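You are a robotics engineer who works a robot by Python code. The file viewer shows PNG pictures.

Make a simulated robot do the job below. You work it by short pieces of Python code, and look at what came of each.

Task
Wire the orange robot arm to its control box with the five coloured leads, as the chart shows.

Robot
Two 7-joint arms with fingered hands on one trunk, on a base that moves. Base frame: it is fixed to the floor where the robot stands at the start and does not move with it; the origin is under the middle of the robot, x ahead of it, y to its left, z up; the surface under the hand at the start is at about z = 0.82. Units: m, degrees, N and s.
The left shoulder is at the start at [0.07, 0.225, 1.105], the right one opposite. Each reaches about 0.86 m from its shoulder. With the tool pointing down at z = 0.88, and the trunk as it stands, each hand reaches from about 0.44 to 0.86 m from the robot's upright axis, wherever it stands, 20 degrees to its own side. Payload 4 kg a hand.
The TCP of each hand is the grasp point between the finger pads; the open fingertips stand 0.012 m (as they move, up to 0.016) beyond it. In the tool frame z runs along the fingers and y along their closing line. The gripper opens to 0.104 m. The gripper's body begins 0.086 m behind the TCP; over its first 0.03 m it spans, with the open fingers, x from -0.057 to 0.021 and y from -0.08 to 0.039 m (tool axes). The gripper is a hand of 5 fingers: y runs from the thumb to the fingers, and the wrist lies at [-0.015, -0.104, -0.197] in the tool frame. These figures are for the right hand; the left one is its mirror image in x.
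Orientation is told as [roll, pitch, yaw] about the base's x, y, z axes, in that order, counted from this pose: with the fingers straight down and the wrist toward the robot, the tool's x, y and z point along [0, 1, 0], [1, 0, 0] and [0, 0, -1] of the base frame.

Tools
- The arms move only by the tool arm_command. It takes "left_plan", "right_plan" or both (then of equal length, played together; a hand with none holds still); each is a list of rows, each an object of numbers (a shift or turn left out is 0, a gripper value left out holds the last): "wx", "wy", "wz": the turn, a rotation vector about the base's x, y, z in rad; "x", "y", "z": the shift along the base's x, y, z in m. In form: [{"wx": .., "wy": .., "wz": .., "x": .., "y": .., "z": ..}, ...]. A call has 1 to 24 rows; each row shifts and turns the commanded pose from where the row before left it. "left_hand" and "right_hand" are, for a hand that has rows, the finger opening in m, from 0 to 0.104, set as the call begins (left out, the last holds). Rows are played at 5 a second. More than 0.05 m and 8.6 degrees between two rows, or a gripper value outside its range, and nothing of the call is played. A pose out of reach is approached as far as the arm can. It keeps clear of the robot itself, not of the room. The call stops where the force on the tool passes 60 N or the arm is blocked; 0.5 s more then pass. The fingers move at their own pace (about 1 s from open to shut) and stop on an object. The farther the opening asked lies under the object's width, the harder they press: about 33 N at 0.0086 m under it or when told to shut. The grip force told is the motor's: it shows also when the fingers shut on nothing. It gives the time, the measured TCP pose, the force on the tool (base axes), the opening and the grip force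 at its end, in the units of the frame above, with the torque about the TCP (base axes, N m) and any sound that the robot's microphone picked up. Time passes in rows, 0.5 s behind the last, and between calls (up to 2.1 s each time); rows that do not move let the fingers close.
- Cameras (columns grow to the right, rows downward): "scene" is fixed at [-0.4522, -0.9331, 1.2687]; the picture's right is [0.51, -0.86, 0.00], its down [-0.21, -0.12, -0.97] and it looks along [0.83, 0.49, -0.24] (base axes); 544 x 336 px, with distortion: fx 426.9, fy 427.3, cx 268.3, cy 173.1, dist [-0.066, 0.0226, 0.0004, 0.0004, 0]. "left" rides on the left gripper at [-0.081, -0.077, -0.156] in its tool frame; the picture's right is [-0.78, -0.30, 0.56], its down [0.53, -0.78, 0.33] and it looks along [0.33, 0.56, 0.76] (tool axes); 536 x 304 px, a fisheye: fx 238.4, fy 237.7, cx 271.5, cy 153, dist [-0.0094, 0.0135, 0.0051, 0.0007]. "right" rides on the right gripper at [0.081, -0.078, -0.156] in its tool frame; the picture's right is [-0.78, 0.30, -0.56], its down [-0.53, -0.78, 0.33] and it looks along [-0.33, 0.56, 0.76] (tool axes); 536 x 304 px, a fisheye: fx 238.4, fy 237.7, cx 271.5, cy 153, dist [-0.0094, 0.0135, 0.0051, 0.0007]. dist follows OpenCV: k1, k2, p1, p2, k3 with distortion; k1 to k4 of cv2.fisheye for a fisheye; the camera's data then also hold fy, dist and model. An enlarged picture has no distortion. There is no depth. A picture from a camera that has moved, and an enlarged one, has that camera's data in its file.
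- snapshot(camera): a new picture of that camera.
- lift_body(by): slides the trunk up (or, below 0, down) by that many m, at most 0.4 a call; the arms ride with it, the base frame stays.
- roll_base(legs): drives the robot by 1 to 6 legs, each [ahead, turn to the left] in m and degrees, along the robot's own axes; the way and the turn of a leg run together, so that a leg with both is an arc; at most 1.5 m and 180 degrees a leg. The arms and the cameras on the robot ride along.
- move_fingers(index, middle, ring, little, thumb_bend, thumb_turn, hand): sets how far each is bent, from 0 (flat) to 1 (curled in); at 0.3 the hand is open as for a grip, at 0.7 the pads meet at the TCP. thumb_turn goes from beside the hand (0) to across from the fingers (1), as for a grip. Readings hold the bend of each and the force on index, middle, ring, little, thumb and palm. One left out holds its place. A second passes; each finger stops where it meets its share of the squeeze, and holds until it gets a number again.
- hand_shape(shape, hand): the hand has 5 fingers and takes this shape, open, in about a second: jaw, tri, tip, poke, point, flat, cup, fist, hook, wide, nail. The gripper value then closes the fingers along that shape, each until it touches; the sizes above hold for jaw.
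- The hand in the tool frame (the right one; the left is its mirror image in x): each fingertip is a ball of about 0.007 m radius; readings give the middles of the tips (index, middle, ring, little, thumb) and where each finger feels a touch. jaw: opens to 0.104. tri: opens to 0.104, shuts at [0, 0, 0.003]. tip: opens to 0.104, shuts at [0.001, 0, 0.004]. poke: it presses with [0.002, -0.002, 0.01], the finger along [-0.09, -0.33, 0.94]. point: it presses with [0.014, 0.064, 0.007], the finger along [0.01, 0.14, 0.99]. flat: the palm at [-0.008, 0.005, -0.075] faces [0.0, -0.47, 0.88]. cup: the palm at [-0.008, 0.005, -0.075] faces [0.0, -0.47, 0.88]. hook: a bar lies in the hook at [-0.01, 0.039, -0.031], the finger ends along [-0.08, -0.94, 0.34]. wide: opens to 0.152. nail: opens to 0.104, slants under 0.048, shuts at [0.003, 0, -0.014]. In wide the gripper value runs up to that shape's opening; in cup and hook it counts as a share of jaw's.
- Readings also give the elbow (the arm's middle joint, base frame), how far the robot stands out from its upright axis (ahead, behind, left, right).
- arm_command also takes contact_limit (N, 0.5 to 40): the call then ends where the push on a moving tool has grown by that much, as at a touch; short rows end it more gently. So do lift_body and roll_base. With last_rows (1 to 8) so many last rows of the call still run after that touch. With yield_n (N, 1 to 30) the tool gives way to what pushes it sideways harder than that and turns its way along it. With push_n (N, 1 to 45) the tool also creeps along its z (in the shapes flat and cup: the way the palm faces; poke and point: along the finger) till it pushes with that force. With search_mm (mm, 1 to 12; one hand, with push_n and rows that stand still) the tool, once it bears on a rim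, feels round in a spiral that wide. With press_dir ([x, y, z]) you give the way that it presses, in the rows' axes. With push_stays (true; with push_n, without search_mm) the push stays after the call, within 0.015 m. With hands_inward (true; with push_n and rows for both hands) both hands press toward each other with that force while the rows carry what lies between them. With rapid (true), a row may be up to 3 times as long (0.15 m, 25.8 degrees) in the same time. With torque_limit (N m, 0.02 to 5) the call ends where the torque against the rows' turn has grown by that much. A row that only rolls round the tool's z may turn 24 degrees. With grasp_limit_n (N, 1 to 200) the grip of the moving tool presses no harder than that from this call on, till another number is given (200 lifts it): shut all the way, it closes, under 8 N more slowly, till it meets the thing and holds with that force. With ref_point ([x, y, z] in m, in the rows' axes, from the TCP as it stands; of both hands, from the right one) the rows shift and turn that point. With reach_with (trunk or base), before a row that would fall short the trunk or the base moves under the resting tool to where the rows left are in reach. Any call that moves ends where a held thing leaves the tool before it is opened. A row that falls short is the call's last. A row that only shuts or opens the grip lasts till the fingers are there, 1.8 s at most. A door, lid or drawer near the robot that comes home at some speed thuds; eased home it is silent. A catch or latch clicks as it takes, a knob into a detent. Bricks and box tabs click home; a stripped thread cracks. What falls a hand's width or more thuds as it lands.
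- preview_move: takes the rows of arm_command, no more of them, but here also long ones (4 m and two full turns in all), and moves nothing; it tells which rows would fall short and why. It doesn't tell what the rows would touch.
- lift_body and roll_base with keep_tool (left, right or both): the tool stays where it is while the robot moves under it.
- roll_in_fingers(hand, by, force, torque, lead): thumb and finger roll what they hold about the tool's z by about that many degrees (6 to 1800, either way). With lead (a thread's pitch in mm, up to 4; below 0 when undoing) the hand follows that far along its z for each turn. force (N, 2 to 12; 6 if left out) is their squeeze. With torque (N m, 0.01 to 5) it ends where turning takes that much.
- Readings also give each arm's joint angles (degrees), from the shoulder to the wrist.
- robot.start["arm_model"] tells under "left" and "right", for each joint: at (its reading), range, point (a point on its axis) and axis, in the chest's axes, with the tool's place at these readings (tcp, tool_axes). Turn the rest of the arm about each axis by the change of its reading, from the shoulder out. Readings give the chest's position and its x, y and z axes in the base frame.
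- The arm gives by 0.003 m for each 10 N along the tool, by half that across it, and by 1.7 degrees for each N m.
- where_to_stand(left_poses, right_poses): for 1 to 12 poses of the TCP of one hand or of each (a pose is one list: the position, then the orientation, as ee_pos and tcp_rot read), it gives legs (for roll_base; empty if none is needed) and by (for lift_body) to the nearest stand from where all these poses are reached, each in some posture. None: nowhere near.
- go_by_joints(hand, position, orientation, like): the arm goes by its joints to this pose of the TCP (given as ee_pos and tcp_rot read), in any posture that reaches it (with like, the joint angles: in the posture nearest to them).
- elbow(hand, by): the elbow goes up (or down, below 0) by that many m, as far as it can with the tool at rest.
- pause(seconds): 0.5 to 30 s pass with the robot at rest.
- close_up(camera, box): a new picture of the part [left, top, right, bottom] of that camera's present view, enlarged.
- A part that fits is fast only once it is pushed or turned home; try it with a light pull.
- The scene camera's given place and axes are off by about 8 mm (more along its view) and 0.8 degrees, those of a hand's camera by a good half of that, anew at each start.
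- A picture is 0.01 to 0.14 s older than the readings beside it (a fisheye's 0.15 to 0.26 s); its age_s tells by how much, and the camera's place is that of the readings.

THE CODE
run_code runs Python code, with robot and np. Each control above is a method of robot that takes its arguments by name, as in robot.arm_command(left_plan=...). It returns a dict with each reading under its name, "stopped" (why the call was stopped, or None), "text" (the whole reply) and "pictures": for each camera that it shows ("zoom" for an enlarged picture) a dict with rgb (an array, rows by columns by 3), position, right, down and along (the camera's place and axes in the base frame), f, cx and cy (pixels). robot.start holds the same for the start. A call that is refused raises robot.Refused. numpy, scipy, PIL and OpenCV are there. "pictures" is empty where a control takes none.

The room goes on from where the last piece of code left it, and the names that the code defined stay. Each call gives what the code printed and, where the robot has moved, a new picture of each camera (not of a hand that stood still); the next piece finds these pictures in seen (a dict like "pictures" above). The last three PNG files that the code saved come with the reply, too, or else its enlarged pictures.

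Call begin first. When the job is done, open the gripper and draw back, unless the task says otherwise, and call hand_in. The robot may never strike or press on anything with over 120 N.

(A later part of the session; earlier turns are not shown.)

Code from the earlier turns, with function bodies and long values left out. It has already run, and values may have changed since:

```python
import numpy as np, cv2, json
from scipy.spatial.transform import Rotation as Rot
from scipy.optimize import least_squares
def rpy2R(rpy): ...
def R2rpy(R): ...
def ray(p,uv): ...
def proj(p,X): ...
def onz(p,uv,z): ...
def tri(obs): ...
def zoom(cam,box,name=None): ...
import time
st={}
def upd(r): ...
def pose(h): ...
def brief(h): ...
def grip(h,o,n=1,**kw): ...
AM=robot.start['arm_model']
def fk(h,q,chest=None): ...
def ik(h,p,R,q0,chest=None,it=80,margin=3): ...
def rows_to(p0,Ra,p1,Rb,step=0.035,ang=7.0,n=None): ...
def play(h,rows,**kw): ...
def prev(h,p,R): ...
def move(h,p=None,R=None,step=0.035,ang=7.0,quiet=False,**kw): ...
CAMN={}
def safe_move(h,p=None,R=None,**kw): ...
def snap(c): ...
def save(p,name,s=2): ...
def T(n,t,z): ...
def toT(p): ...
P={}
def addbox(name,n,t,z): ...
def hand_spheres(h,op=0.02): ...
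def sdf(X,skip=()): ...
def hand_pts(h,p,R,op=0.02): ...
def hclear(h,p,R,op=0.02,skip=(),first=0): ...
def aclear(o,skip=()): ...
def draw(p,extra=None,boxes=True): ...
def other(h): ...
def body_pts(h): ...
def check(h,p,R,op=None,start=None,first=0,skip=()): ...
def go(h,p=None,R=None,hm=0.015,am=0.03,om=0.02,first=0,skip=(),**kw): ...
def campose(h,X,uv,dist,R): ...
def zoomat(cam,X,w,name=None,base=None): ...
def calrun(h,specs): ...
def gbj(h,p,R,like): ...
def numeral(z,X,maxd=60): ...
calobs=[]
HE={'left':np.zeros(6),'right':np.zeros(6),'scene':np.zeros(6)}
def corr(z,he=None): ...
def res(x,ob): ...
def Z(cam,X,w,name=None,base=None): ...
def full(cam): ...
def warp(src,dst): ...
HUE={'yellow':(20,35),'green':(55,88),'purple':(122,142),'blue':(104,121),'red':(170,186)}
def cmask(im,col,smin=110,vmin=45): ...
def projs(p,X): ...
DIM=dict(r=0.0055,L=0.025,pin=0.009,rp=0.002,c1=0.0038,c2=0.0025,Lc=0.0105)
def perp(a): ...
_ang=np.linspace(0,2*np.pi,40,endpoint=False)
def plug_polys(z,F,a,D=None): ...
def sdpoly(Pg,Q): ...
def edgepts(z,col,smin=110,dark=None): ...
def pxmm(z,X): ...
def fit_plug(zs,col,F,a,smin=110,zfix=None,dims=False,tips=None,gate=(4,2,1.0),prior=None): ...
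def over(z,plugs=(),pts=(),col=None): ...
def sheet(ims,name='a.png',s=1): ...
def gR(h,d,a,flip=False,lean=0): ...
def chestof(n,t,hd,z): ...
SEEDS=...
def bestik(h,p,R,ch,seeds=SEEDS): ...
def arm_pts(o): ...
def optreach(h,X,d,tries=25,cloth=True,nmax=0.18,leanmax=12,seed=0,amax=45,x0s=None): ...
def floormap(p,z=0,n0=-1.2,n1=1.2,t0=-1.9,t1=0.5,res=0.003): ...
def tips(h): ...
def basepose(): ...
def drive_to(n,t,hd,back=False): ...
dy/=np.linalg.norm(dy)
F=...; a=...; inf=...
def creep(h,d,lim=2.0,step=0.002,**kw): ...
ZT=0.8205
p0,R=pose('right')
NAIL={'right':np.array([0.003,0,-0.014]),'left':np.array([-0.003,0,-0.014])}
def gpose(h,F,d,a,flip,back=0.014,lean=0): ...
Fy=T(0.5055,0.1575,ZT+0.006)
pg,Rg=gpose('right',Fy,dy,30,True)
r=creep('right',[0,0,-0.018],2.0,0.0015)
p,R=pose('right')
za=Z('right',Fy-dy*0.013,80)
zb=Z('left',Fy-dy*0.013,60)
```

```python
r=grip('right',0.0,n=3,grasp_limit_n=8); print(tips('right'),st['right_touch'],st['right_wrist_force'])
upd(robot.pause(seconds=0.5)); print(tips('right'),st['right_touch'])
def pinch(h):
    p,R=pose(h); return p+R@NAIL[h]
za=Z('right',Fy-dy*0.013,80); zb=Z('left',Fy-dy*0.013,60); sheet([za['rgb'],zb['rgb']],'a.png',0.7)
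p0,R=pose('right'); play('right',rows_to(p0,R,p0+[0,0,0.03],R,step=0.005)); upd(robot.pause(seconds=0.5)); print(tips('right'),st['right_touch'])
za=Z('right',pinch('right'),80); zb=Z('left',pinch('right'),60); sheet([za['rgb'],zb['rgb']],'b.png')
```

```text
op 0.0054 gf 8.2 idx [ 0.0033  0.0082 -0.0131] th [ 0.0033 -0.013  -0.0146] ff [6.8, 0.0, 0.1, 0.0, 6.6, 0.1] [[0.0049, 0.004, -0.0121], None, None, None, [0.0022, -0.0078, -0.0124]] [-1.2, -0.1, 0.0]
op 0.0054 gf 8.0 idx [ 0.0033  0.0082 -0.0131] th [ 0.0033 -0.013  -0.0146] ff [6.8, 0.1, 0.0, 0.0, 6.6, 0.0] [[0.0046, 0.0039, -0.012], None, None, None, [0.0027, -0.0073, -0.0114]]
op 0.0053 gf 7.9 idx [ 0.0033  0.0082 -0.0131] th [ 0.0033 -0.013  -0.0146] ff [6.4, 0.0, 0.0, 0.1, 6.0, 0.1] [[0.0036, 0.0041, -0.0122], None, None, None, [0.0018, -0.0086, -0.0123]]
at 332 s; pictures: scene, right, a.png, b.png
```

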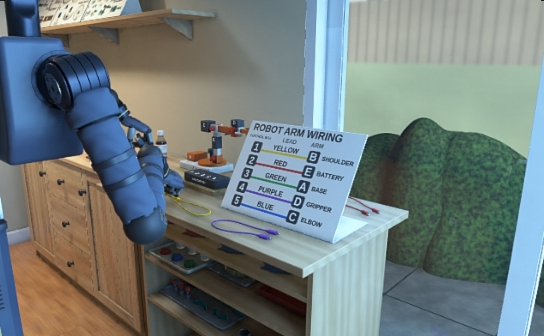

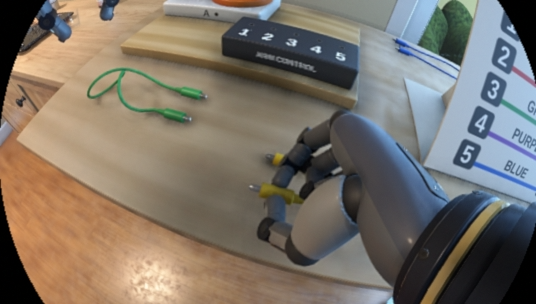

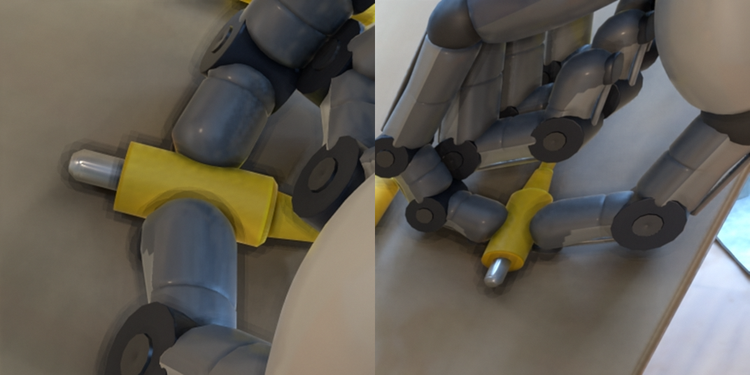

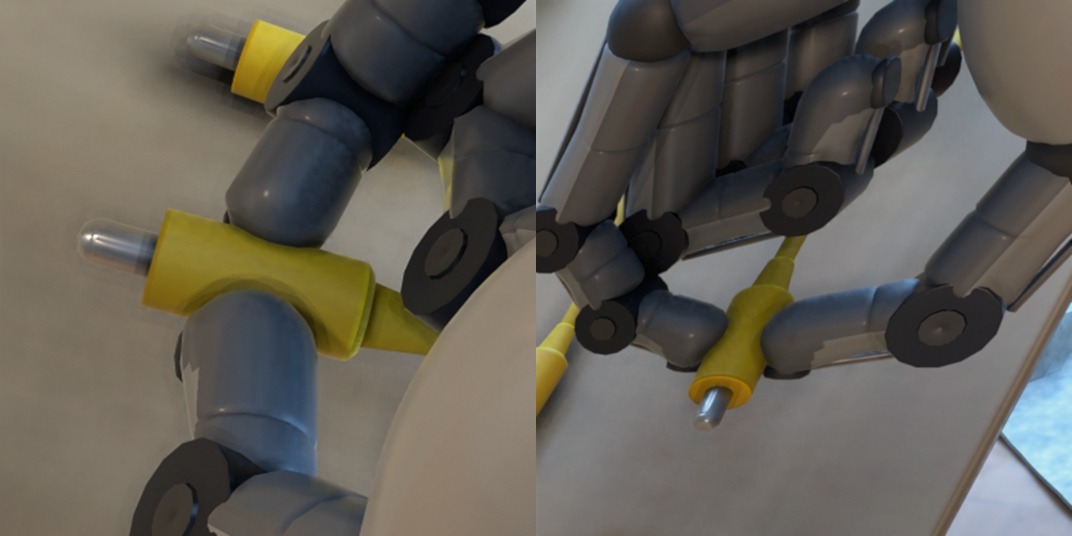

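```python
DIM.update(rp=0.0022,r=0.0058,pin=0.0098)
def shifted(z,duv):
    q=dict(z); q['cx']=z['cx']+duv[0]; q['cy']=z['cy']+duv[1]; return q
def edgepts(z,col,smin=110,dark=None):
    im=z['rgb']; m=cmask(im,col,smin); cs,_=cv2.findContours(m,cv2.RETR_EXTERNAL,cv2.CHAIN_APPROX_NONE)
    cs=[c[:,0] for c in cs if len(c)>40]
    if not cs: return np.zeros((0,2))
    Q=np.vstack(cs).astype(float); H,W=m.shape
    Q=Q[(Q[:,0]>1)&(Q[:,1]>1)&(Q[:,0]<W-2)&(Q[:,1]<H-2)]
    return Q[::2]
def fit2(zs,col,F,a,smin=110,sh=None,prior=None,gate=(3,1.5,0.8),shsig=2.0,tips=None):
    """plug fit; views after the first may shift (sigma shsig mm; 0 = fixed)"""
    F=np.array(F,float); a=np.array(a,float)/np.linalg.norm(a); Qs=[edgepts(z,col,smin) for z in zs]; nv=len(zs)
    sh=np.zeros((nv,2)) if sh is None else np.array(sh,float); ks=[pxmm(z,F) for z in zs]
    for g in gate:
        sel=[]
        for z,Q,s_,k in zip(zs,Qs,sh,ks):
            if len(Q)==0: sel.append(Q); continue
            z=shifted(z,s_); pl=plug_polys(z,F,a); d=np.minimum(sdpoly(pl[0],Q),sdpoly(pl[1],Q))/k
            e0,e1=projs(z,np.array([F-a*(DIM['L']+DIM['Lc']-0.002),F])); ax=(e1-e0)/np.linalg.norm(e1-e0)
            sel.append(Q[(np.abs(d)<g)&(((Q-e0)@ax)>0)])
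        u,v=perp(a); ns=2*(nv-1) if shsig>0 else 0
        def un(x):
            aa=a+(u*x[3]+v*x[4])*0.03; ss=sh.copy()
            if ns: ss[1:]+=x[5:].reshape(-1,2)*np.array(ks[1:])[:,None]
            return F+x[:3]*1e-3,aa/np.linalg.norm(aa),ss
        c=0.12*g+0.08
        def f(x):
            FF,aa,ss=un(x); out=[]
            for i,(z,Q,s_,k) in enumerate(zip(zs,sel,ss,ks)):
                z=shifted(z,s_)
                if len(Q):
                    pl=plug_polys(z,FF,aa); d=(np.minimum(sdpoly(pl[0],Q),sdpoly(pl[1],Q))+0.5)/k/c
                    out.append(np.sign(d)*np.sqrt(np.log1p(d*d))*0.5)
                if tips and tips[i] is not None: out.append((projs(z,np.array([FF+aa*(DIM['pin']-DIM['rp'])]))[0]-tips[i])/k/0.25)
            if ns: out.append((ss[1:]/np.array(ks[1:])[:,None]).ravel()/shsig)
            if prior is not None: out.append(prior(FF,aa))
            out.append(x*0.02); return np.concatenate(out)
        s=least_squares(f,np.zeros(5+ns),jac=lambda x:np.array([(f(x+0.02*e)-f(x-0.02*e))/0.04 for e in np.eye(len(x))]).T,max_nfev=25)
        F,a,sh=un(s.x)
    return F,a,sh,[len(q) for q in sel]
def grip_prior(h):
    p,R=pose(h); f=np.array(st[h+'_fingertips']); m=p+R@((f[0]+f[4])/2)
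    def pr(F,a):
        d=m-F; d=d-a*(d@a); return np.r_[d/0.0012,(a@R[:,1])/0.08]
    return pr
HELD={}
def sethold(h,F,a):
    p,R=pose(h); HELD[h]=(R.T@(F-p),R.T@a); f=np.array(st[h+'_fingertips']); m=(f[0]+f[4])/2
    Ft,at=HELD[h]; d=Ft-m
    print('held F',Ft,'a',at,'tilt %.1f side %.1f'%(np.degrees(np.arcsin(at[2])),np.degrees(np.arcsin(at[1]))),'back %.1f'%(d@at*1000),'off',np.round((d-at*(d@at))*1000,1))
def held(h):
    p,R=pose(h); return p+R@HELD[h][0],R@HELD[h][1]
F0=pinch('right')+dy*0.014
F,a,sh,n=fit2([za,zb],'yellow',F0,dy,smin=120,prior=grip_prior('right')); print(toT(F),toT(a),sh,n); sethold('right',F,a)
sheet([over(shifted(z,s_),[(F,a)]) for z,s_ in zip([za,zb],sh)],'a.png')
XB=T(0.832,0.274,0.953)
z1=Z('right',XB,50); z2=Z('left',XB,60); sheet([over(z1,pts=[XB]),over(z2,pts=[XB])],'b.png')
```

```text
[0.5063 0.1567 0.857 ] [ 0.0687  0.9965 -0.0478] [[ 0.      0.    ]
 [-0.08    0.7611]] [80, 46]
held F [ 0.0151 -0.0008 -0.0064] a [0.8373 0.0459 0.5448] tilt 33.0 side 2.6 back 14.0 off [ 0.   1.  -0.1]
at 332 s; pictures: a.png, b.png
```

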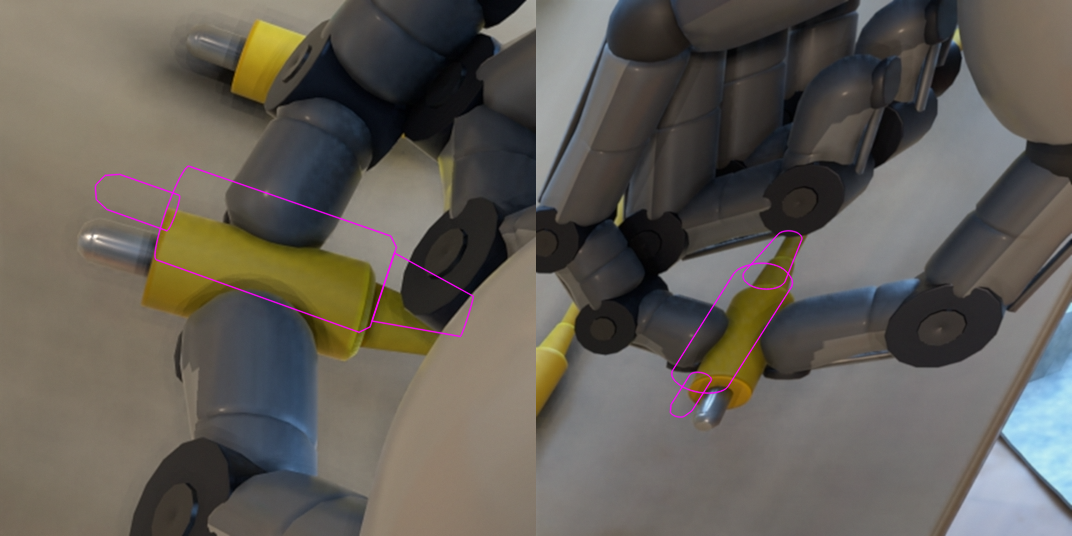

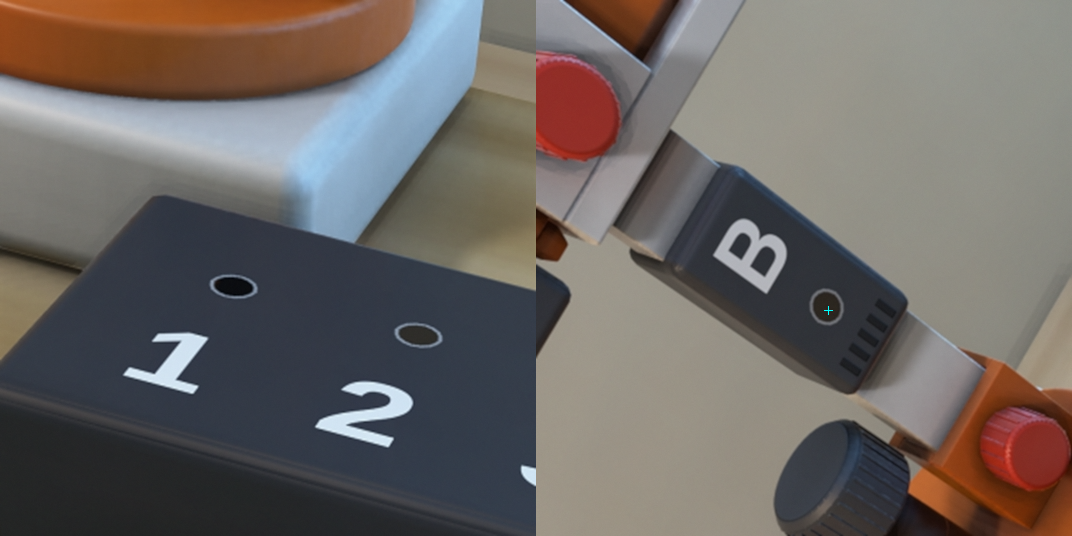

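```python
from scipy.signal import fftconvolve
def coarse(z,col,F,a,smin=110,rad=8):
    m=cmask(z['rgb'],col,smin).astype(float); k=pxmm(z,F); pl=plug_polys(z,F,a)
    H,W=m.shape; M=np.zeros((H,W),np.uint8)
    for pg in pl[:2]: cv2.fillConvexPoly(M,np.int32(np.round(pg)),1)
    d=max(3,int(2.5*k)); ring=cv2.dilate(M,cv2.getStructuringElement(cv2.MORPH_ELLIPSE,(2*d+1,2*d+1)))-M
    K=M.astype(float)-1.5*ring
    c=fftconvolve(m,K[::-1,::-1],mode='full'); r=int(rad*k); w=c[H-1-r:H+r,W-1-r:W+r]
    yy,xx=np.mgrid[-r:r+1,-r:r+1]; w=w-0.02*M.sum()*(xx**2+yy**2)/r**2
    i,j=np.unravel_index(w.argmax(),w.shape); return np.array([j-r,i-r],float)
def fitp(zs,col,F,a,smin=110,prior=None,shsig=2.0,rad=8,tips=None,gate=(2.5,1.5,0.8)):
    a=np.array(a,float)/np.linalg.norm(a); C=F-a*0.013
    uv=[proj(z,C)+coarse(z,col,F,a,smin,rad) for z in zs]
    def f(x):
        X=C+x*1e-3; return np.concatenate([(proj(z,X)-u)/pxmm(z,C)/(0.3 if i==0 or shsig==0 else 1.5) for i,(z,u) in enumerate(zip(zs,uv))]+[x/15])
    C=C+least_squares(f,np.zeros(3)).x*1e-3
    sh=np.array([(u-proj(z,C))*(i>0 and shsig>0) for i,(z,u) in enumerate(zip(zs,uv))])
    return fit2(zs,col,C+a*0.013,a,smin,sh,prior,gate,shsig,tips)
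F,a,sh,n=fitp([za,zb],'yellow',F0,dy,smin=120); print(toT(F),toT(a),sh,n); sethold('right',F,a)
sheet([over(shifted(z,s_),[(F,a)]) for z,s_ in zip([za,zb],sh)],'a.png')
```

```text
[0.5025 0.1575 0.8524] [-0.0686  0.9943  0.0811] [[-0.      0.    ]
 [ 3.1982 -2.7795]] [259, 100]
held F [ 0.0134 -0.0046 -0.002 ] a [ 0.898  -0.0909  0.4305] tilt 25.5 side -5.2 back 14.3 off [-2.8 -0.9  5.7]
at 332 s; pictures: a.png
```

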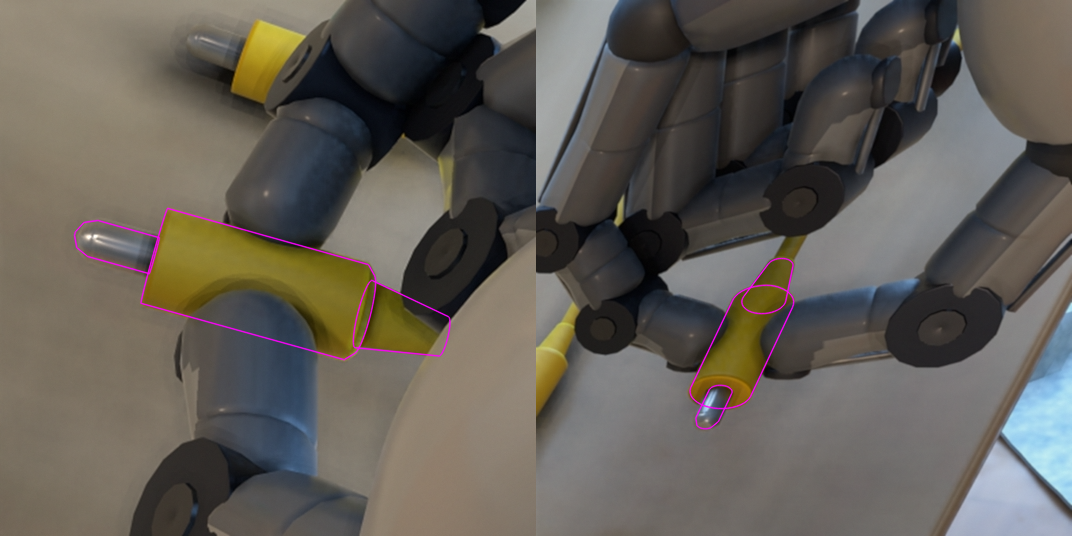

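```python
GP={'g1':(T(0.609,0.268,0.8263),T(0,-1,0)),'g2':(T(0.569,0.268,0.8263),T(0,-1,0))}
plugobs=[]
vid=[100]
def calshot(h,green=True,nums=True):
    b=snap(h); vid[0]+=1; ims=[]; cnt=0
    if nums:
        for kc,ks in [(1,(1,2)),(3,(2,3,4)),(5,(4,5))]:
            c=proj(b,P['n%d'%kc])
            if not(20<c[0]<516 and 5<c[1]<299): continue
            z=zoomat(h,P['n%d'%kc],60,base=b)
            for k in ks:
                uv=numeral(corr(z),P['n%d'%k])
                if uv is not None: calobs.append((h,vid[0],z,k,uv)); cnt+=1
    if green:
        z=zoomat(h,(GP['g1'][0]+GP['g2'][0])/2+T(0,0.015,0),70,base=b); zc=corr(z); pl=[]
        for g,(F0,d) in GP.items():
            F,a,sh,n=fitp([zc],'green',F0,d,smin=90,rad=10,prior=lambda F,a:np.r_[(F[2]-0.8263)/0.0002,a[2]/0.01]); pl.append((F,a))
            print(h,g,toT(F-a*0.013),toT(a),n)
            if n[0]>80: plugobs.append((h,vid[0],z,g,proj(zc,F-a*0.013)))
        ims.append(over(zc,pl))
    print(h,'numerals',cnt); return ims
sheet(calshot('right')+calshot('left'),'a.png',0.8)
```

```text
right g1 [0.6069 0.2775 0.826 ] [-0.03   -0.9995  0.0122] [183]
right g2 [0.5679 0.2779 0.8259] [-0.0106 -0.9998  0.0157] [200]
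right numerals 7
left g1 [0.6088 0.281  0.8263] [-0.016  -0.9999  0.0012] [183]
left g2 [0.5691 0.2811 0.8262] [ 0.0032 -1.      0.0024] [202]
left numerals 7
at 332 s; pictures: a.png
```

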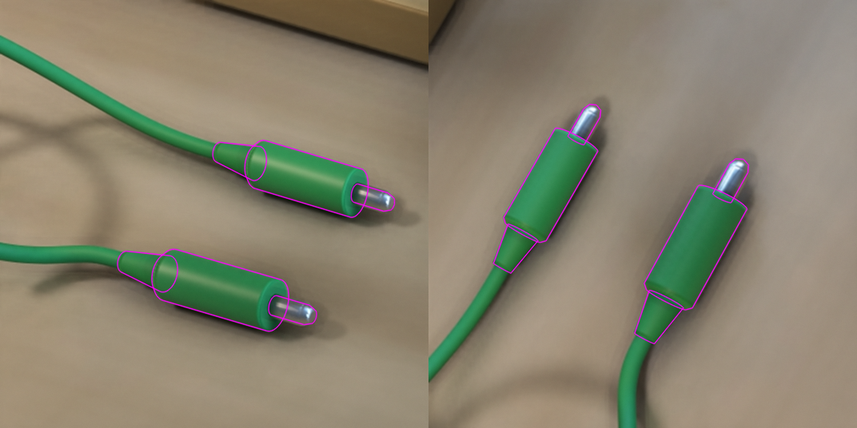

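```python
def hand_spheres(h,op=0.02):
    w=op/2+0.005
    if st.get(h+'_shape')=='nail':
        s=[(0.003,w,-0.014,.007),(0.003,w+.009,-0.016,.0075),(0.003,w+.018,-0.018,.009),(0.005,w/2+0.035,-0.036,.010),(0.008,0.036,-0.068,.014),
           (0.002,-w,-0.014,.007),(0.002,-w-.011,-0.015,.0075),(0.002,-w-.023,-0.016,.010),(0,-w/2-0.034,-0.05,.012),(0,-0.04,-0.08,.018)]
    else:
        s=[(0,w,0.003,.007),(0,w+.005,-0.008,.008),(0,w+.009,-0.019,.010),(0.003,w/2+0.03,-0.04,.011),(0.008,0.036,-0.068,.014),
           (0,-w,0.003,.007),(0,-w-.005,-0.008,.008),(0,-w-.009,-0.019,.011),(0,-w/2-0.026,-0.05,.012),(0,-0.038,-0.08,.018)]
    s+=[(-0.009,0.0,-0.033,.009),(-0.009,0.022,-0.033,.01),(-0.027,0.0,-0.042,.009),(-0.027,0.022,-0.04,.01),(-0.044,0.0,-0.05,.009),(-0.046,0.028,-0.05,.011),(-0.046,0.03,-0.075,.012),
       (-0.017,0.005,-0.09,.036),(-0.015,-0.03,-0.115,.042),(-0.015,-0.06,-0.14,.042),(-0.015,-0.104,-0.197,.05),(0.087,-0.088,-0.169,.03),(0.045,-0.085,-0.165,.02)]
    s=np.array(s)
    if h=='left': s[:,0]*=-1
    return s
def gopinch(h,X,R=None,**kw):
    if R is None: R=pose(h)[1]
    return go(h,np.array(X)-R@NAIL[h],R,**kw)
go('left',T(0.55,0.45,1.0),rpy2R([-20,-10,-40]))
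gopinch('right',T(0.55,0.12,0.92),gR('right',T(0.3,1,0),30,True),step=0.02)
upd(robot.pause(seconds=0.5)); ims=calshot('right')+calshot('left')
gopinch('right',T(0.63,0.13,0.94),gR('right',T(0.8,1,0),30,True,lean=20),step=0.02)
upd(robot.pause(seconds=0.5)); ims+=calshot('right'); sheet(ims,'a.png',0.6); print(tips('right'),R2rpy(pose('right')[1]))
```

```text
left at [0.6332 0.3241 1.0005] [-19.9 -10.5 -39.9] err 0.0009 0.5 F [0.6, 0.9, 0.4] q [-46.5, 93.4, 31.6, 104.8, 130.9, -36.2, -31.5]
right at [0.5646 0.0059 0.907 ] [ 30.1   0.  -29.2] err 0.0013 0.3 F [0.4, 0.2, -0.6] q [18.8, 11.9, -46.0, 118.6, -2.6, -83.2, 77.6]
right g1 [0.6082 0.2793 0.8262] [-0.0167 -0.9998  0.0052] [171]
right g2 [0.569  0.2797 0.8261] [ 0.0027 -1.      0.0075] [189]
right numerals 7
left g1 [0.6086 0.2823 0.8263] [-0.007  -1.     -0.0033] [119]
left g2 [0.5689 0.2825 0.8263] [ 0.0139 -0.9999 -0.0032] [129]
left numerals 7
right at [ 0.6444 -0.      0.9274] [ 30.   20.2 -50.9] err 0.0008 0.2 F [0.1, 0.6, -0.5] q [39.4, 7.6, -46.9, 98.7, 16.0, -94.4, 103.7]
right g1 [0.6114 0.2807 0.8263] [-0.0148 -0.9999  0.0014] [157]
right g2 [0.5717 0.281  0.8262] [ 0.0028 -1.      0.0028] [163]
right numerals 3
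op 0.0054 gf 8.7 idx [ 0.0033  0.0082 -0.0131] th [ 0.0033 -0.013  -0.0146] ff [6.7, 0.0, 0.0, 0.2, 5.9, 0.0] [ 30.1  20.1 -50.8]
at 337 s; pictures: scene, right, left, a.png
```

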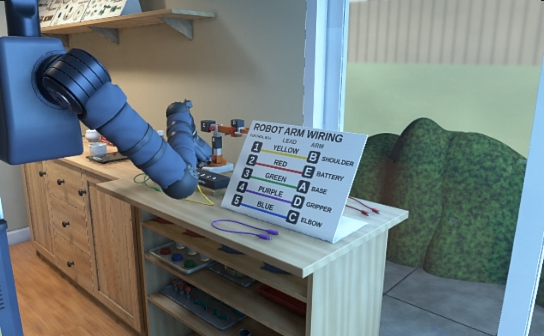

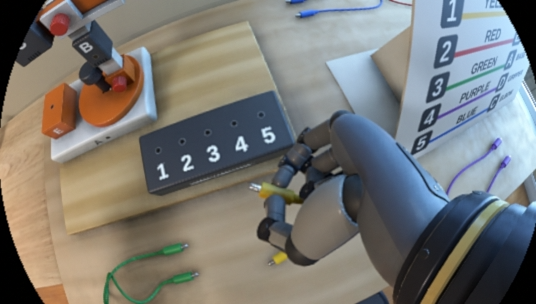

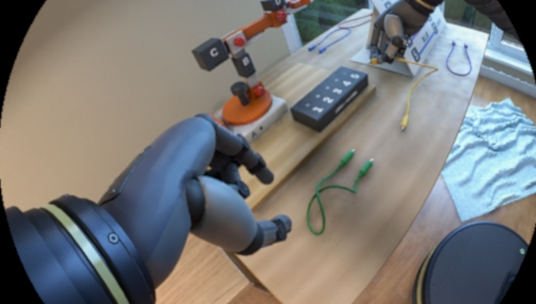

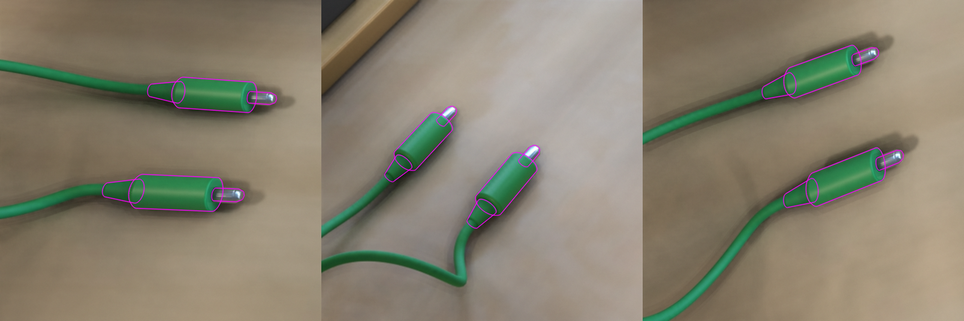

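```python
ownobs=[]
zo=zoomat('right',pinch('right'),80); F0,a0=held('right')
F,a,sh,n=fitp([corr(zo)],'yellow',F0,a0,smin=120); 
f=np.array(st['right_fingertips']); p,R=pose('right')
ownobs.append(('right',zo,proj(corr(zo),F-a*0.0143),p+R@((f[0]+f[4])/2)))
def bundle():
    views=sorted(set([(o[0],o[1]) for o in calobs+plugobs])); vi={v:i for i,v in enumerate(views)}
    def un(x):
        return {'left':x[:6]*[1e-3,1e-3,1e-3,2e-3,2e-3,2e-3],'right':x[6:12]*[1e-3,1e-3,1e-3,2e-3,2e-3,2e-3]},N0+x[12:27].reshape(5,3)*1e-3,{'g1':G0[0]+x[27:30]*1e-3,'g2':G0[1]+x[30:33]*1e-3},x[33:].reshape(-1,6)
    N0=np.array([P['n%d'%k] for k in range(1,6)]); G0=[T(0.609,0.281,0.8263),T(0.569,0.281,0.8263)]
    obs=[(h,vi[(h,v)],z,k,uv) for h,v,z,k,uv in calobs+plugobs]
    def f(x):
        he,N,G,nu=un(x); out=[]; Rn=Rot.from_rotvec(nu[:,3:]*0.003).as_matrix(); cache={}
        for h,i,z,k,uv in obs:
            if id(z) not in cache: cache[id(z)]=corr(z,he[h])
            q=cache[id(z)]; X=G[k] if isinstance(k,str) else N[k-1]
            c=z['tool'][0]; X=c+Rn[i]@(X-c)+nu[i,:3]*0.0007
            out.append((proj(q,X)-uv)/pxmm(z,X)/0.15)
        for h,z,uv,X in ownobs: out.append((proj(corr(z,he[h]),X)-uv)/pxmm(z,X)/0.8)
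        return np.concatenate(out+[nu.ravel(),x[:3]/4,x[6:9]/4,x[3:6]/4,x[9:12]/4,[x[29]/0.4,x[32]/0.4],(N[:,2]-N[:,2].mean())/0.0001])
    s=least_squares(f,np.zeros(33+6*len(views)),loss='soft_l1',max_nfev=15)
    he,N,G,nu=un(s.x); print('cost',s.cost,len(s.fun),'nu rms',nu.std(0))
    cov=np.linalg.inv(s.jac.T@s.jac); print('sd',np.sqrt(np.diag(cov))[:12])
    for h in he: HE[h]=he[h]; print(h,he[h])
    for k in range(5): P['n%d'%(k+1)]=N[k]; print(toT(N[k]))
    print({g:toT(G[g]) for g in G}); return G
t0=time.time(); G=bundle(); print(time.time()-t0)
save(over(corr(zo),pts=[ownobs[0][3]]),'a.png',0.6)
```

```text
cost 26.955577145107576 383 nu rms [0.4063 0.5876 0.7479 0.3853 0.2673 0.5065]
sd [1.0192 0.9824 0.9273 1.3176 1.5353 1.154  0.8823 0.9383 0.9394 1.6902 1.3912 1.202 ]
left [ 0.0007 -0.0019 -0.0041  0.0027  0.0043 -0.0014]
right [-0.0024  0.0002 -0.0011 -0.0008  0.0034 -0.0067]
[0.6982 0.2435 0.8729]
[0.6979 0.2116 0.8729]
[0.6976 0.179  0.8728]
[0.6969 0.147  0.8728]
[0.6966 0.1159 0.8728]
{'g1': array([0.611 , 0.2798, 0.8252]), 'g2': array([0.5712, 0.2801, 0.8252])}
17.194982290267944
at 337 s; pictures: a.png
```

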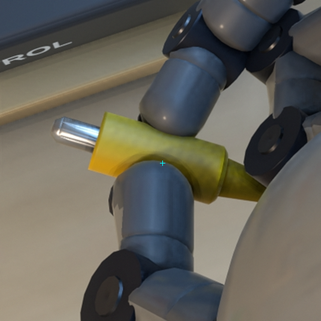

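```python
go('left',T(0.5,0.45,1.05),rpy2R([-10,-10,-30]))
r=upd(robot.roll_base(legs=[[0,32],[0.08,0]],keep_tool='right')); print(r['stopped'],basepose()); brief('right'); brief('left'); print(st['right_joint angles'],toT(pose('left')[0]))
def allik(h,p,R,ch=None,n=24,seed=0):
    rn=np.random.default_rng(seed); rg=np.array(AM[h]['range']); out=[]
    for k in range(n):
        q0=np.array(SEEDS[k%len(SEEDS)])+rn.normal(0,20,7)*(k>=len(SEEDS))
        q,e=ik(h,p,R,q0,ch,it=40,margin=3)
        if e<1e-3:
            m=np.minimum(q-rg[:,0],rg[:,1]-q); ac=aclear(fk(h,q,ch)[2])
            out.append((float(min(m.min(),35)-0.25*max(0,q[1]-65)-0.1*abs(q[2]+30)+300*min(ac[0]-0.08,0)),np.round(q),ac))
    return sorted(out,key=lambda o:-o[0])
dB=T(1,-0.016,0); dB/=np.linalg.norm(dB)
for lean in (0,20,40,60):
    R=gR('right',dB,30,True,lean); p=XB-dB*0.014-R@NAIL['right']; print(lean,hclear('right',p,R,0.012,first=8),allik('right',p,R,n=8)[:1])
```

```text
left at [0.5834 0.335  1.0503] [-10.   -9.9 -30.1] err 0.0010 0.1 F [0.4, -0.8, -0.5] q [-40.0, 73.1, 46.8, 127.1, 86.4, -54.4, 8.6]
None (array([0.1403, 0.1459]), np.float64(31.5))
right p [0.644, 0.0004, 0.9282] r [30.2, 20.0, -50.4] F [0.1, 0.4, -0.4] op 0.0049 gf 3.6 ff [3.2, 0.0, 0.0, 0.1, 2.8, 0.0] stop None
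left p [0.4538, 0.582, 1.0512] r [-10.2, -9.9, 2.0] F [-0.3, -0.1, 0.7] op 0.0315 gf 0.1 ff [0.0, 0.1, 0.1, 0.0, 0.0, 0.0] stop None
[-1.4, 45.9, -13.0, 140.9, 21.4, -99.7, 122.3] [0.3206 0.6648 1.0512]
0 (0.009, 'toparm', 8) [(4.459560615455473, array([ 46., -14.,  -1.,  61., 122., 108., -55.]), (0.0897, 'toparm', 16))]
20 (0.0052, 'toparm', 8) [(5.446936489671192, array([  41.,  -11.,    0.,   77.,  -41., -107.,  128.]), (0.102, 'Cm', 16))]
40 (0.0054, 'toparm', 8) [(8.205848912478924, array([  36.,  -11.,    8.,   88.,  -26., -102.,  129.]), (0.1017, 'table', 6))]
60 (0.0057, 'toparm', 8) [(16.342302392986255, array([ 30.,   8.,  -3.,  96.,  10., -95., 151.]), (0.0769, 'table', 6))]
at 346 s; pictures: scene, left
```

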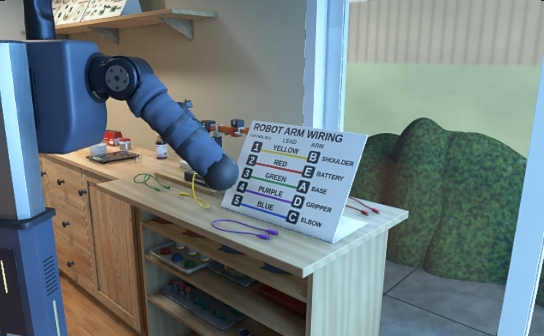

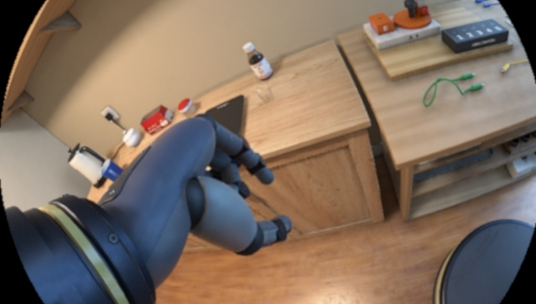

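```python
grip('right',0.0,n=2,grasp_limit_n=10); print(tips('right'))
print('arm clear',aclear(fk('right',st['right_joint angles'])[2]))
def align(h,d,Rref):
    """rotation nearest Rref that points the held plug along d"""
    a=Rref@HELD[h][1]; d=np.array(d)/np.linalg.norm(d); ax=np.cross(a,d); s=np.linalg.norm(ax)
    return Rref if s<1e-9 else Rot.from_rotvec(ax/s*np.arctan2(s,a@d)).as_matrix()@Rref
def facepose(h,F,R): return np.array(F)-R@HELD[h][0]
def los(C,X,sph,stop=0.02):
    L=np.linalg.norm(X-C); pts=C+np.outer(np.linspace(0.04,L-stop,25),(X-C)/L)
    d1=sdf(pts)[0].min()
    d2=(np.linalg.norm(pts[:,None]-sph[0][None],axis=2)-sph[1][None]).min() if sph is not None else 9
    return d1,d2
def find_view(h,X,score,dist=(0.22,0.4),N=3000,sph=None,keep=None,seed=0,hm=0.03,om=0.04,top=14,maxrot=70):
    rn=np.random.default_rng(seed); p0,Ra=pose(h); t,Rc=CAMN[h]; cands=[]
    if sph is None: sph=body_pts(other(h))
    for k in range(N):
        w=rn.normal(0,1,3); R=Rot.from_rotvec(w/np.linalg.norm(w)*np.radians(maxrot)*rn.uniform()**0.5).as_matrix()@Ra
        uv=np.array([rn.uniform(290,420),rn.uniform(45,200)])
        if h=='right': uv[0]=540-uv[0]
        D=rn.uniform(*dist); p=campose(h,X,uv,D,R); C=p+R@t
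        sc=score((X-C)/D)-D*1.5-0.1*Rot.from_matrix(R@Ra.T).magnitude()
        cands.append((sc,p,R,C))
    cands.sort(key=lambda c:-c[0]); tried=0
    for sc,p,R,C in cands:
        if hclear(h,p,R,st[h+'_opening'])[0]<hm: continue
        Xh,rh=hand_pts(h,p,R)
        if (np.linalg.norm(Xh[:,None]-sph[0][None],axis=2)-rh[:,None]-sph[1][None]).min()<om: continue
        if keep is not None and (np.linalg.norm(Xh[:,None]-keep[None],axis=2)-rh[:,None]).min()<0.03: continue
        d1,d2=los(C,X,sph)
        if d1<0.003 or d2<0.002: continue
        q,e=ik(h,p,R,st[h+'_joint angles'],it=25)
        if e>1e-3: continue
        c=check(h,p,R); tried+=1
        if c['hand'][0]>hm*0.7 and c['arm'][0]>0.04 and c['oth']>om*0.7 and c['ik']<0.002 and prev(h,p,R).startswith('every'):
            print('view %.2f cam'%sc,toT(C),'tcp',toT(p),np.round(R2rpy(R))); return p,R
        if tried>top: break
    print('no view'); return None
HELD['right']=(np.array([0.0153,-0.0035,-0.0065]),HELD['right'][1])
R=align('right',dB,gR('right',dB,28,True,55)); p=facepose('right',XB-dB*0.05,R)
gopinch('right',T(0.70,0.2,0.95),gR('right',T(1,0.5,0),30,True,lean=40),step=0.02)
go('right',p,R,step=0.02); print(tips('right'),'arm clear',aclear(fk('right',st['right_joint angles'])[2]))
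cr=p+R@CAMN['right'][0]; vr=(XB-cr)/np.linalg.norm(XB-cr); print(toT(vr))
v=find_view('left',XB-dB*0.012,lambda v:-abs(v@vr)-abs(v@dB-0.45),maxrot=90)
```

```text
op 0.0047 gf 4.4 idx [ 0.0037  0.008  -0.0137] th [ 0.0015 -0.0131 -0.0149] ff [4.2, 0.0, 0.0, 0.1, 4.1, 0.0]
arm clear (0.1176, 'table', 6)
right at [0.7276 0.0562 0.9396] [ 30.   39.9 -75.5] err 0.0013 0.2 F [-0.8, 0.1, 0.0] q [16.6, 27.5, -12.3, 122.7, 23.5, -108.5, 137.7]
right at [0.8142 0.1152 0.9424] [  17.7   54.5 -112.9] err 0.0018 0.5 F [-0.4, 0.1, -0.4] q [29.6, 11.3, -9.7, 101.4, 15.2, -107.0, 158.4]
op 0.0048 gf 4.2 idx [ 0.0037  0.008  -0.0137] th [ 0.0015 -0.0131 -0.0149] ff [4.6, 0.0, 0.0, 0.0, 4.0, 0.0] arm clear (0.0786, 'table', 6)
[ 0.2692  0.4798 -0.835 ]
view -1.25 cam [0.4536 0.3892 0.8917] tcp [0.6144 0.4402 0.983 ] [ 79. -48. -80.]
at 355 s; pictures: scene, right
```

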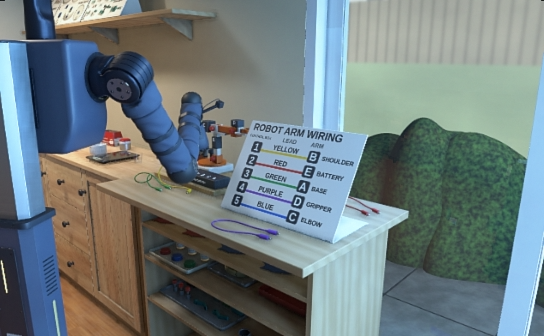

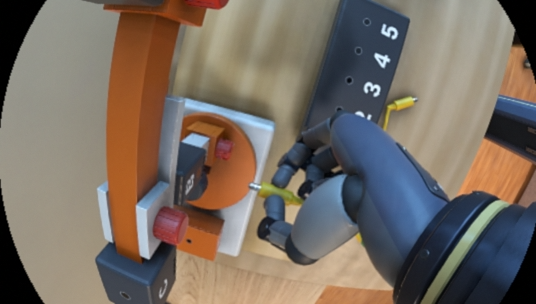

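```python
R=rpy2R([0,-20,-45]); p=T(0.52,0.6,1.08)
o=allik('left',p,R); print(o[:3])
c=check('left',p,R); print(c, prev('left',p,R)[:200])
go('left',p,R)
if np.abs(np.array(st['left_joint angles'])-o[0][1]).max()>50: gbj('left',p,R,o[0][1])
v=find_view('left',XB-dB*0.012,lambda v:-abs(v@vr)-abs(v@dB-0.55),maxrot=70,N=6000,top=30,dist=(0.25,0.42))
```

```text
[(34.9494014416215, array([ 49.,  49., -31.,  98.,  96., -69., -33.]), (0.2996, 'clutter', 16)), (34.72607468304771, array([ 47.,  47., -27.,  98.,  94., -71., -33.]), (0.2991, 'clutter', 16)), (34.59631134006617, array([ 47.,  46., -26.,  98.,  94., -72., -33.]), (0.299, 'clutter', 16))]
{'hand': (0.1898, 'clutter', 5), 'arm': (0.3076, 'clutter', 16), 'oth': 0.33, 'ik': 0.0, 'q': array([-66., 121.,  58.,  98., 149., -34., -61.])} every row is in reach
left fingertips at the last pose, as now bent (base frame): [[0.65, 0.462, 1.085], [0.627, 0.498, 1.124], [0.634, 0.513, 1.131], [0.64, 0.523, 1.136], [0.62, 0.492, 1.07]]
left at [0.6351 0.4793 1.0812] [  0.  -19.8 -44.8] err 0.0030 0.3 F [0.5, 0.0, 0.7] q [-66.2, 120.7, 58.2, 98.0, 148.2, -34.3, -59.7]
gbj None [0.636, 0.4761, 1.08] [-0.1, -19.9, -45.1] [50.0, 49.7, -32.2, 98.1, 97.3, -67.7, -33.2]
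view -0.61 cam [0.6641 0.4622 1.0582] tcp [0.8247 0.4693 0.9536] [ -0. -27. -40.]
at 366 s; pictures: scene, left
```

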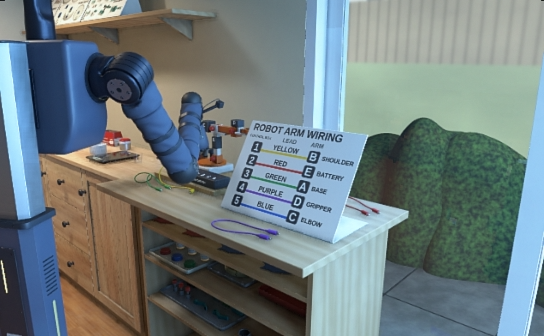

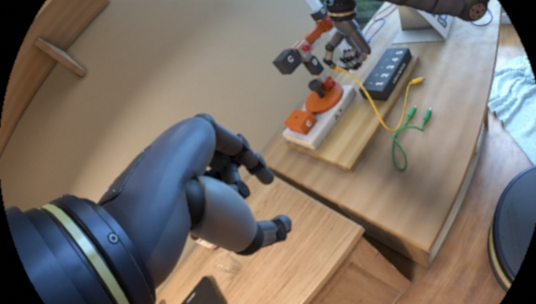

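```python
go('left',v[0]+[0,0,0.012],v[1]); upd(robot.pause(seconds=0.6))
def ringfit(z,X,nrm,rad=6,ro=0.0034,ri=0.0027):
    g=cv2.GaussianBlur(z['rgb'].astype(np.float32).mean(2),(0,0),0.7); k=pxmm(z,X); u,v=perp(np.array(nrm,float)); C=np.outer(np.cos(_ang),u)+np.outer(np.sin(_ang),v)
    c0=proj(z,X); r=int(rad*k); H,W=g.shape
    yy,xx=np.mgrid[-r:r+1,-r:r+1].astype(np.float32)
    def samp(rr):
        q=projs(z,X+C*rr); return np.array([cv2.remap(g,xx+np.float32(a),yy+np.float32(b),cv2.INTER_LINEAR,borderMode=cv2.BORDER_REPLICATE) for a,b in q])
    i_,m_,o_=samp(ri-0.0006),samp((ri+ro)/2),samp(ro+0.0006)
    sc=(np.sqrt(np.abs(m_-i_))+np.sqrt(np.abs(m_-o_))+0.5*np.sqrt(np.abs(o_-i_))); sc=np.sort(sc,0)[4:24].mean(0)
    sc=cv2.GaussianBlur(sc,(0,0),1.0); i,j=np.unravel_index(sc.argmax(),sc.shape)
    return c0+[j-r,i-r],float(sc.max())
def drawring(im,z,X,nrm,ro=0.0034):
    u,v=perp(np.array(nrm,float)); C=np.outer(np.cos(_ang),u)+np.outer(np.sin(_ang),v)
    cv2.polylines(im,[np.int32(np.round(projs(z,X+C*(ro+0.0008))*16))],True,(0,255,255),1,cv2.LINE_AA,4); return im
F0,a0=held('right'); mid=(F0+XB)/2
za=Z('right',mid,130); zb=Z('left',mid,90)
u1,s1=ringfit(za,XB,dB); u2,s2=ringfit(zb,XB,dB); print(u1,s1,u2,s2)
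Xs,e=tri([(za,u1),(zb,u2)]); print(toT(Xs),e)
F,a,sh,n=fitp([za,zb],'yellow',F0,a0,smin=120); print(toT(F),toT(a),sh,n); sethold('right',F,a)
sheet([drawring(over(shifted(z,s_),[(F,a)]),z,Xs,dB) for z,s_ in zip([za,zb],sh)],'a.png')
```

```text
left at [0.9044 0.2853 0.9652] [ -0.3 -26.8 -39.5] err 0.0013 0.2 F [0.1, 0.2, -0.3] q [67.6, -5.2, -39.7, 25.8, 87.0, -44.4, -62.0]
[178.4779 218.2531] 8.411602020263672 [107.5164 345.2476] 13.797027587890625
[0.8321 0.2748 0.9533] [array([0.5, 0.1]), array([-0.3,  0.1])]
[0.7836 0.2764 0.9495] [ 0.9832 -0.1825  0.0033] [[ 0.     -0.    ]
 [-2.2124  5.2986]] [116, 80]
held F [ 0.0156 -0.0023 -0.0042] a [ 0.9527 -0.0015  0.304 ] tilt 17.7 side -0.1 back 15.0 off [-1.7  0.3  5.4]
at 370 s; pictures: scene, left, a.png
```

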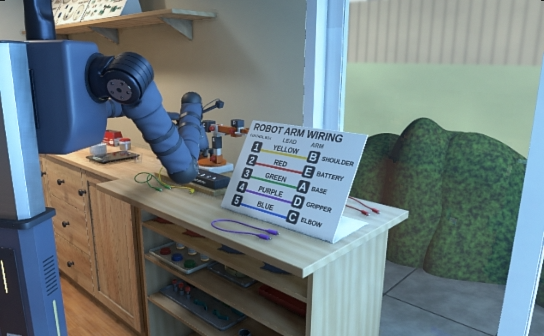

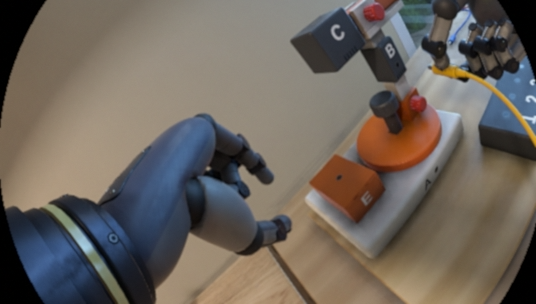

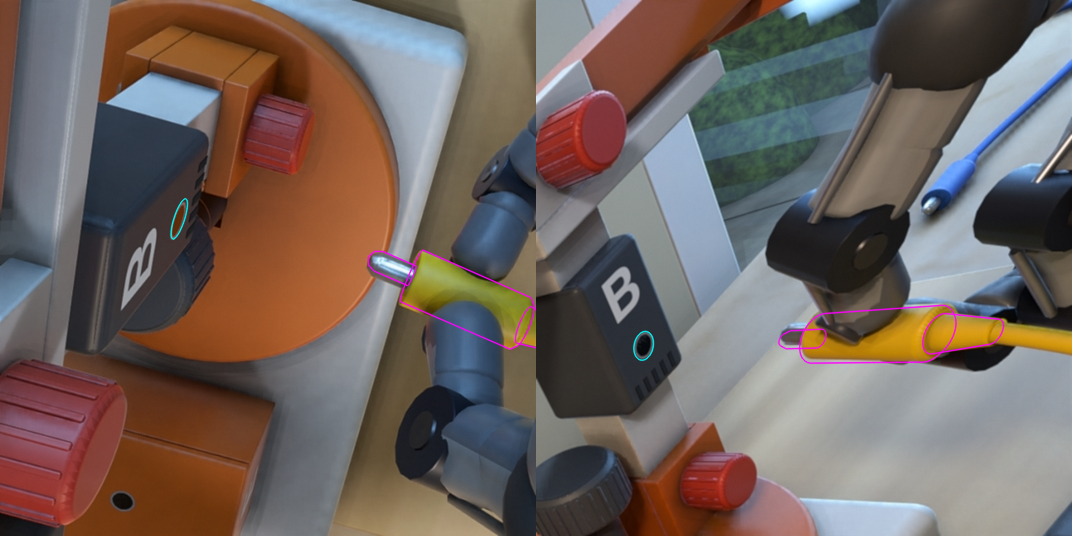

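```python
hsv=cv2.cvtColor(zb['rgb'],cv2.COLOR_RGB2HSV); print([hsv[y,x] for x,y in [(330,348),(380,330),(400,345),(440,330),(500,335),(350,420),(200,500),(330,300)]])
hsv=cv2.cvtColor(za['rgb'],cv2.COLOR_RGB2HSV); print([hsv[y,x] for x,y in [(420,280),(470,290),(500,320),(480,480),(350,200),(500,100)]])
HUE['yellow']=(17,38)
P['B']=Xs
za=Z('right',F0-a0*0.012,70); zb=Z('left',F0-a0*0.012,50)
F,a,sh,n=fitp([za,zb],'yellow',F0,a0,smin=150); print(toT(F),toT(a),sh,n); sethold('right',F,a)
sheet([over(shifted(z,s_),[(F,a)]) for z,s_ in zip([za,zb],sh)],'a.png'); print(st['right_touch'])
```

```text
[array([ 21, 247, 183], dtype=uint8), array([ 21, 222, 217], dtype=uint8), array([ 21, 243, 187], dtype=uint8), array([ 20, 220, 216], dtype=uint8), array([ 21, 213, 212], dtype=uint8), array([105,  16, 161], dtype=uint8), array([  2, 178, 123], dtype=uint8), array([ 16,  67, 107], dtype=uint8)]
[array([ 30, 156, 159], dtype=uint8), array([ 35, 122, 142], dtype=uint8), array([ 28, 157, 122], dtype=uint8), array([107,  43,  95], dtype=uint8), array([ 11, 169, 167], dtype=uint8), array([ 20,  80, 125], dtype=uint8)]
[0.7839 0.2759 0.9513] [ 0.9801 -0.1893  0.0604] [[-0.      0.    ]
 [ 2.1646 11.226 ]] [273, 199]
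held F [ 0.0164 -0.0035 -0.0054] a [ 0.9629 -0.0438  0.2662] tilt 15.4 side -2.5 back 15.2 off [-1.3 -0.2  4.6]
[[0.0027, 0.0035, -0.0102], None, None, None, [0.0038, -0.0069, -0.0105]]
at 370 s; pictures: a.png
```

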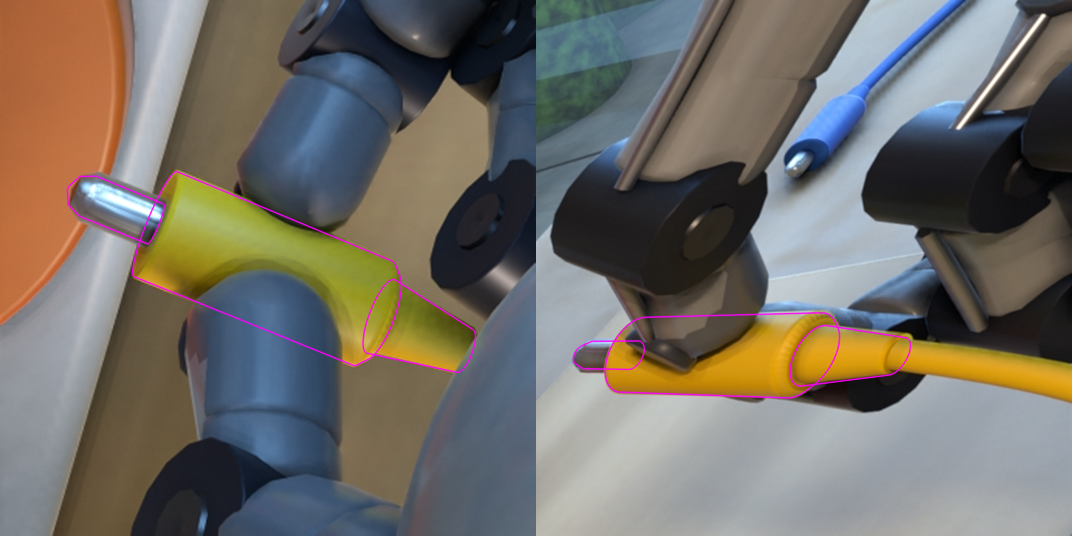

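```python
SMIN={'yellow':{'left':150,'right':120}}
def measure(h,col,key,nrm,w=(80,60),name='a.png',cams=None,smin=None,show=True,rad=5):
    """nrm: insertion direction. returns face-to-socket error"""
    o=other(h); cams=cams or [h,o]; F0,a0=held(h); X=P[key]
    mid=(F0-a0*0.03+X+np.array(nrm)*0.005)/2
    zs=[Z(c,mid,ww) for c,ww in zip(cams,w)]
    uv=[ringfit(z,X,nrm,rad=rad) for z in zs]
    Xs,e=tri([(z,u[0]) for z,u in zip(zs,uv)])
    zs=[shifted(z,u[0]-proj(z,Xs)) for z,u in zip(zs,uv)]
    F,a,sh,n=fitp(zs,col,F0,a0,smin=smin or 120,shsig=0.4)
    sethold(h,F,a); tip=F+a*DIM['pin']; d=Xs-tip; ax=d@nrm; lat=d-ax*np.array(nrm)
    print('ring',[round(u[1],1) for u in uv],'sock',toT(Xs),'dP',np.round(toT(Xs-X)*1000,1),'e',e,'n',n,'sh',np.round(sh[1:],1))
    print('tip gap %.1f mm lat'%(ax*1000),np.round(toT(lat)*1000,1),'a',toT(a),'ang %.1f'%np.degrees(np.arccos(np.clip(a@nrm,-1,1))))
    if show: sheet([drawring(over(shifted(z,s_),[(F,a)]),z,Xs,nrm) for z,s_ in zip(zs,sh)],name)
    M.update(F=F,a=a,X=Xs,zs=zs,gap=ax,lat=lat); return M
M={}
R=align('right',dB,pose('right')[1]); p=facepose('right',P['B']-dB*(0.015+DIM['pin']),R)
print(check('right',p,R),hclear('right',p+dB*0.025,R,0.012,first=8))
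move('right',p,R,step=0.01,ang=3); upd(robot.pause(seconds=0.6))
measure('right','yellow','B',dB,w=(100,60)); print(tips('right'))
```

```text
{'hand': (0.0179, 'toparm', 7), 'arm': (0.0866, 'chart', 6), 'oth': 0.162, 'ik': 0.0, 'q': array([  34.,   15.,   -8.,   93.,   25., -107.,  148.])} (-0.0031, 'toparm', 8)
right at [0.835  0.1069 0.9468] [  12.4   54.4 -107. ] err 0.0017 0.4 F [0.0, -0.4, -0.4] q [34.2, 14.5, -7.4, 94.0, 24.1, -106.9, 147.4]
held F [ 0.0151 -0.0018 -0.0033] a [ 0.9585 -0.057   0.2795] tilt 16.2 side -3.3 back 14.6 off [-1.9  1.7  6.8]
ring [3.9, 14.7] sock [0.83   0.2783 0.9547] dP [-2.1  3.5  1.5] e [array([ 5.2, -1.3]), array([-4.9,  1. ])] n [129, 200] sh [[-3.2  1.3]]
tip gap 12.8 mm lat [0.  2.7 2.7] a [1.     0.0044 0.0083] ang 1.3
op 0.0047 gf 4.4 idx [ 0.0037  0.008  -0.0137] th [ 0.0024 -0.0133 -0.0145] ff [4.9, 0.0, 0.0, 0.0, 4.4, 0.1]
at 372 s; pictures: scene, right, a.png
```

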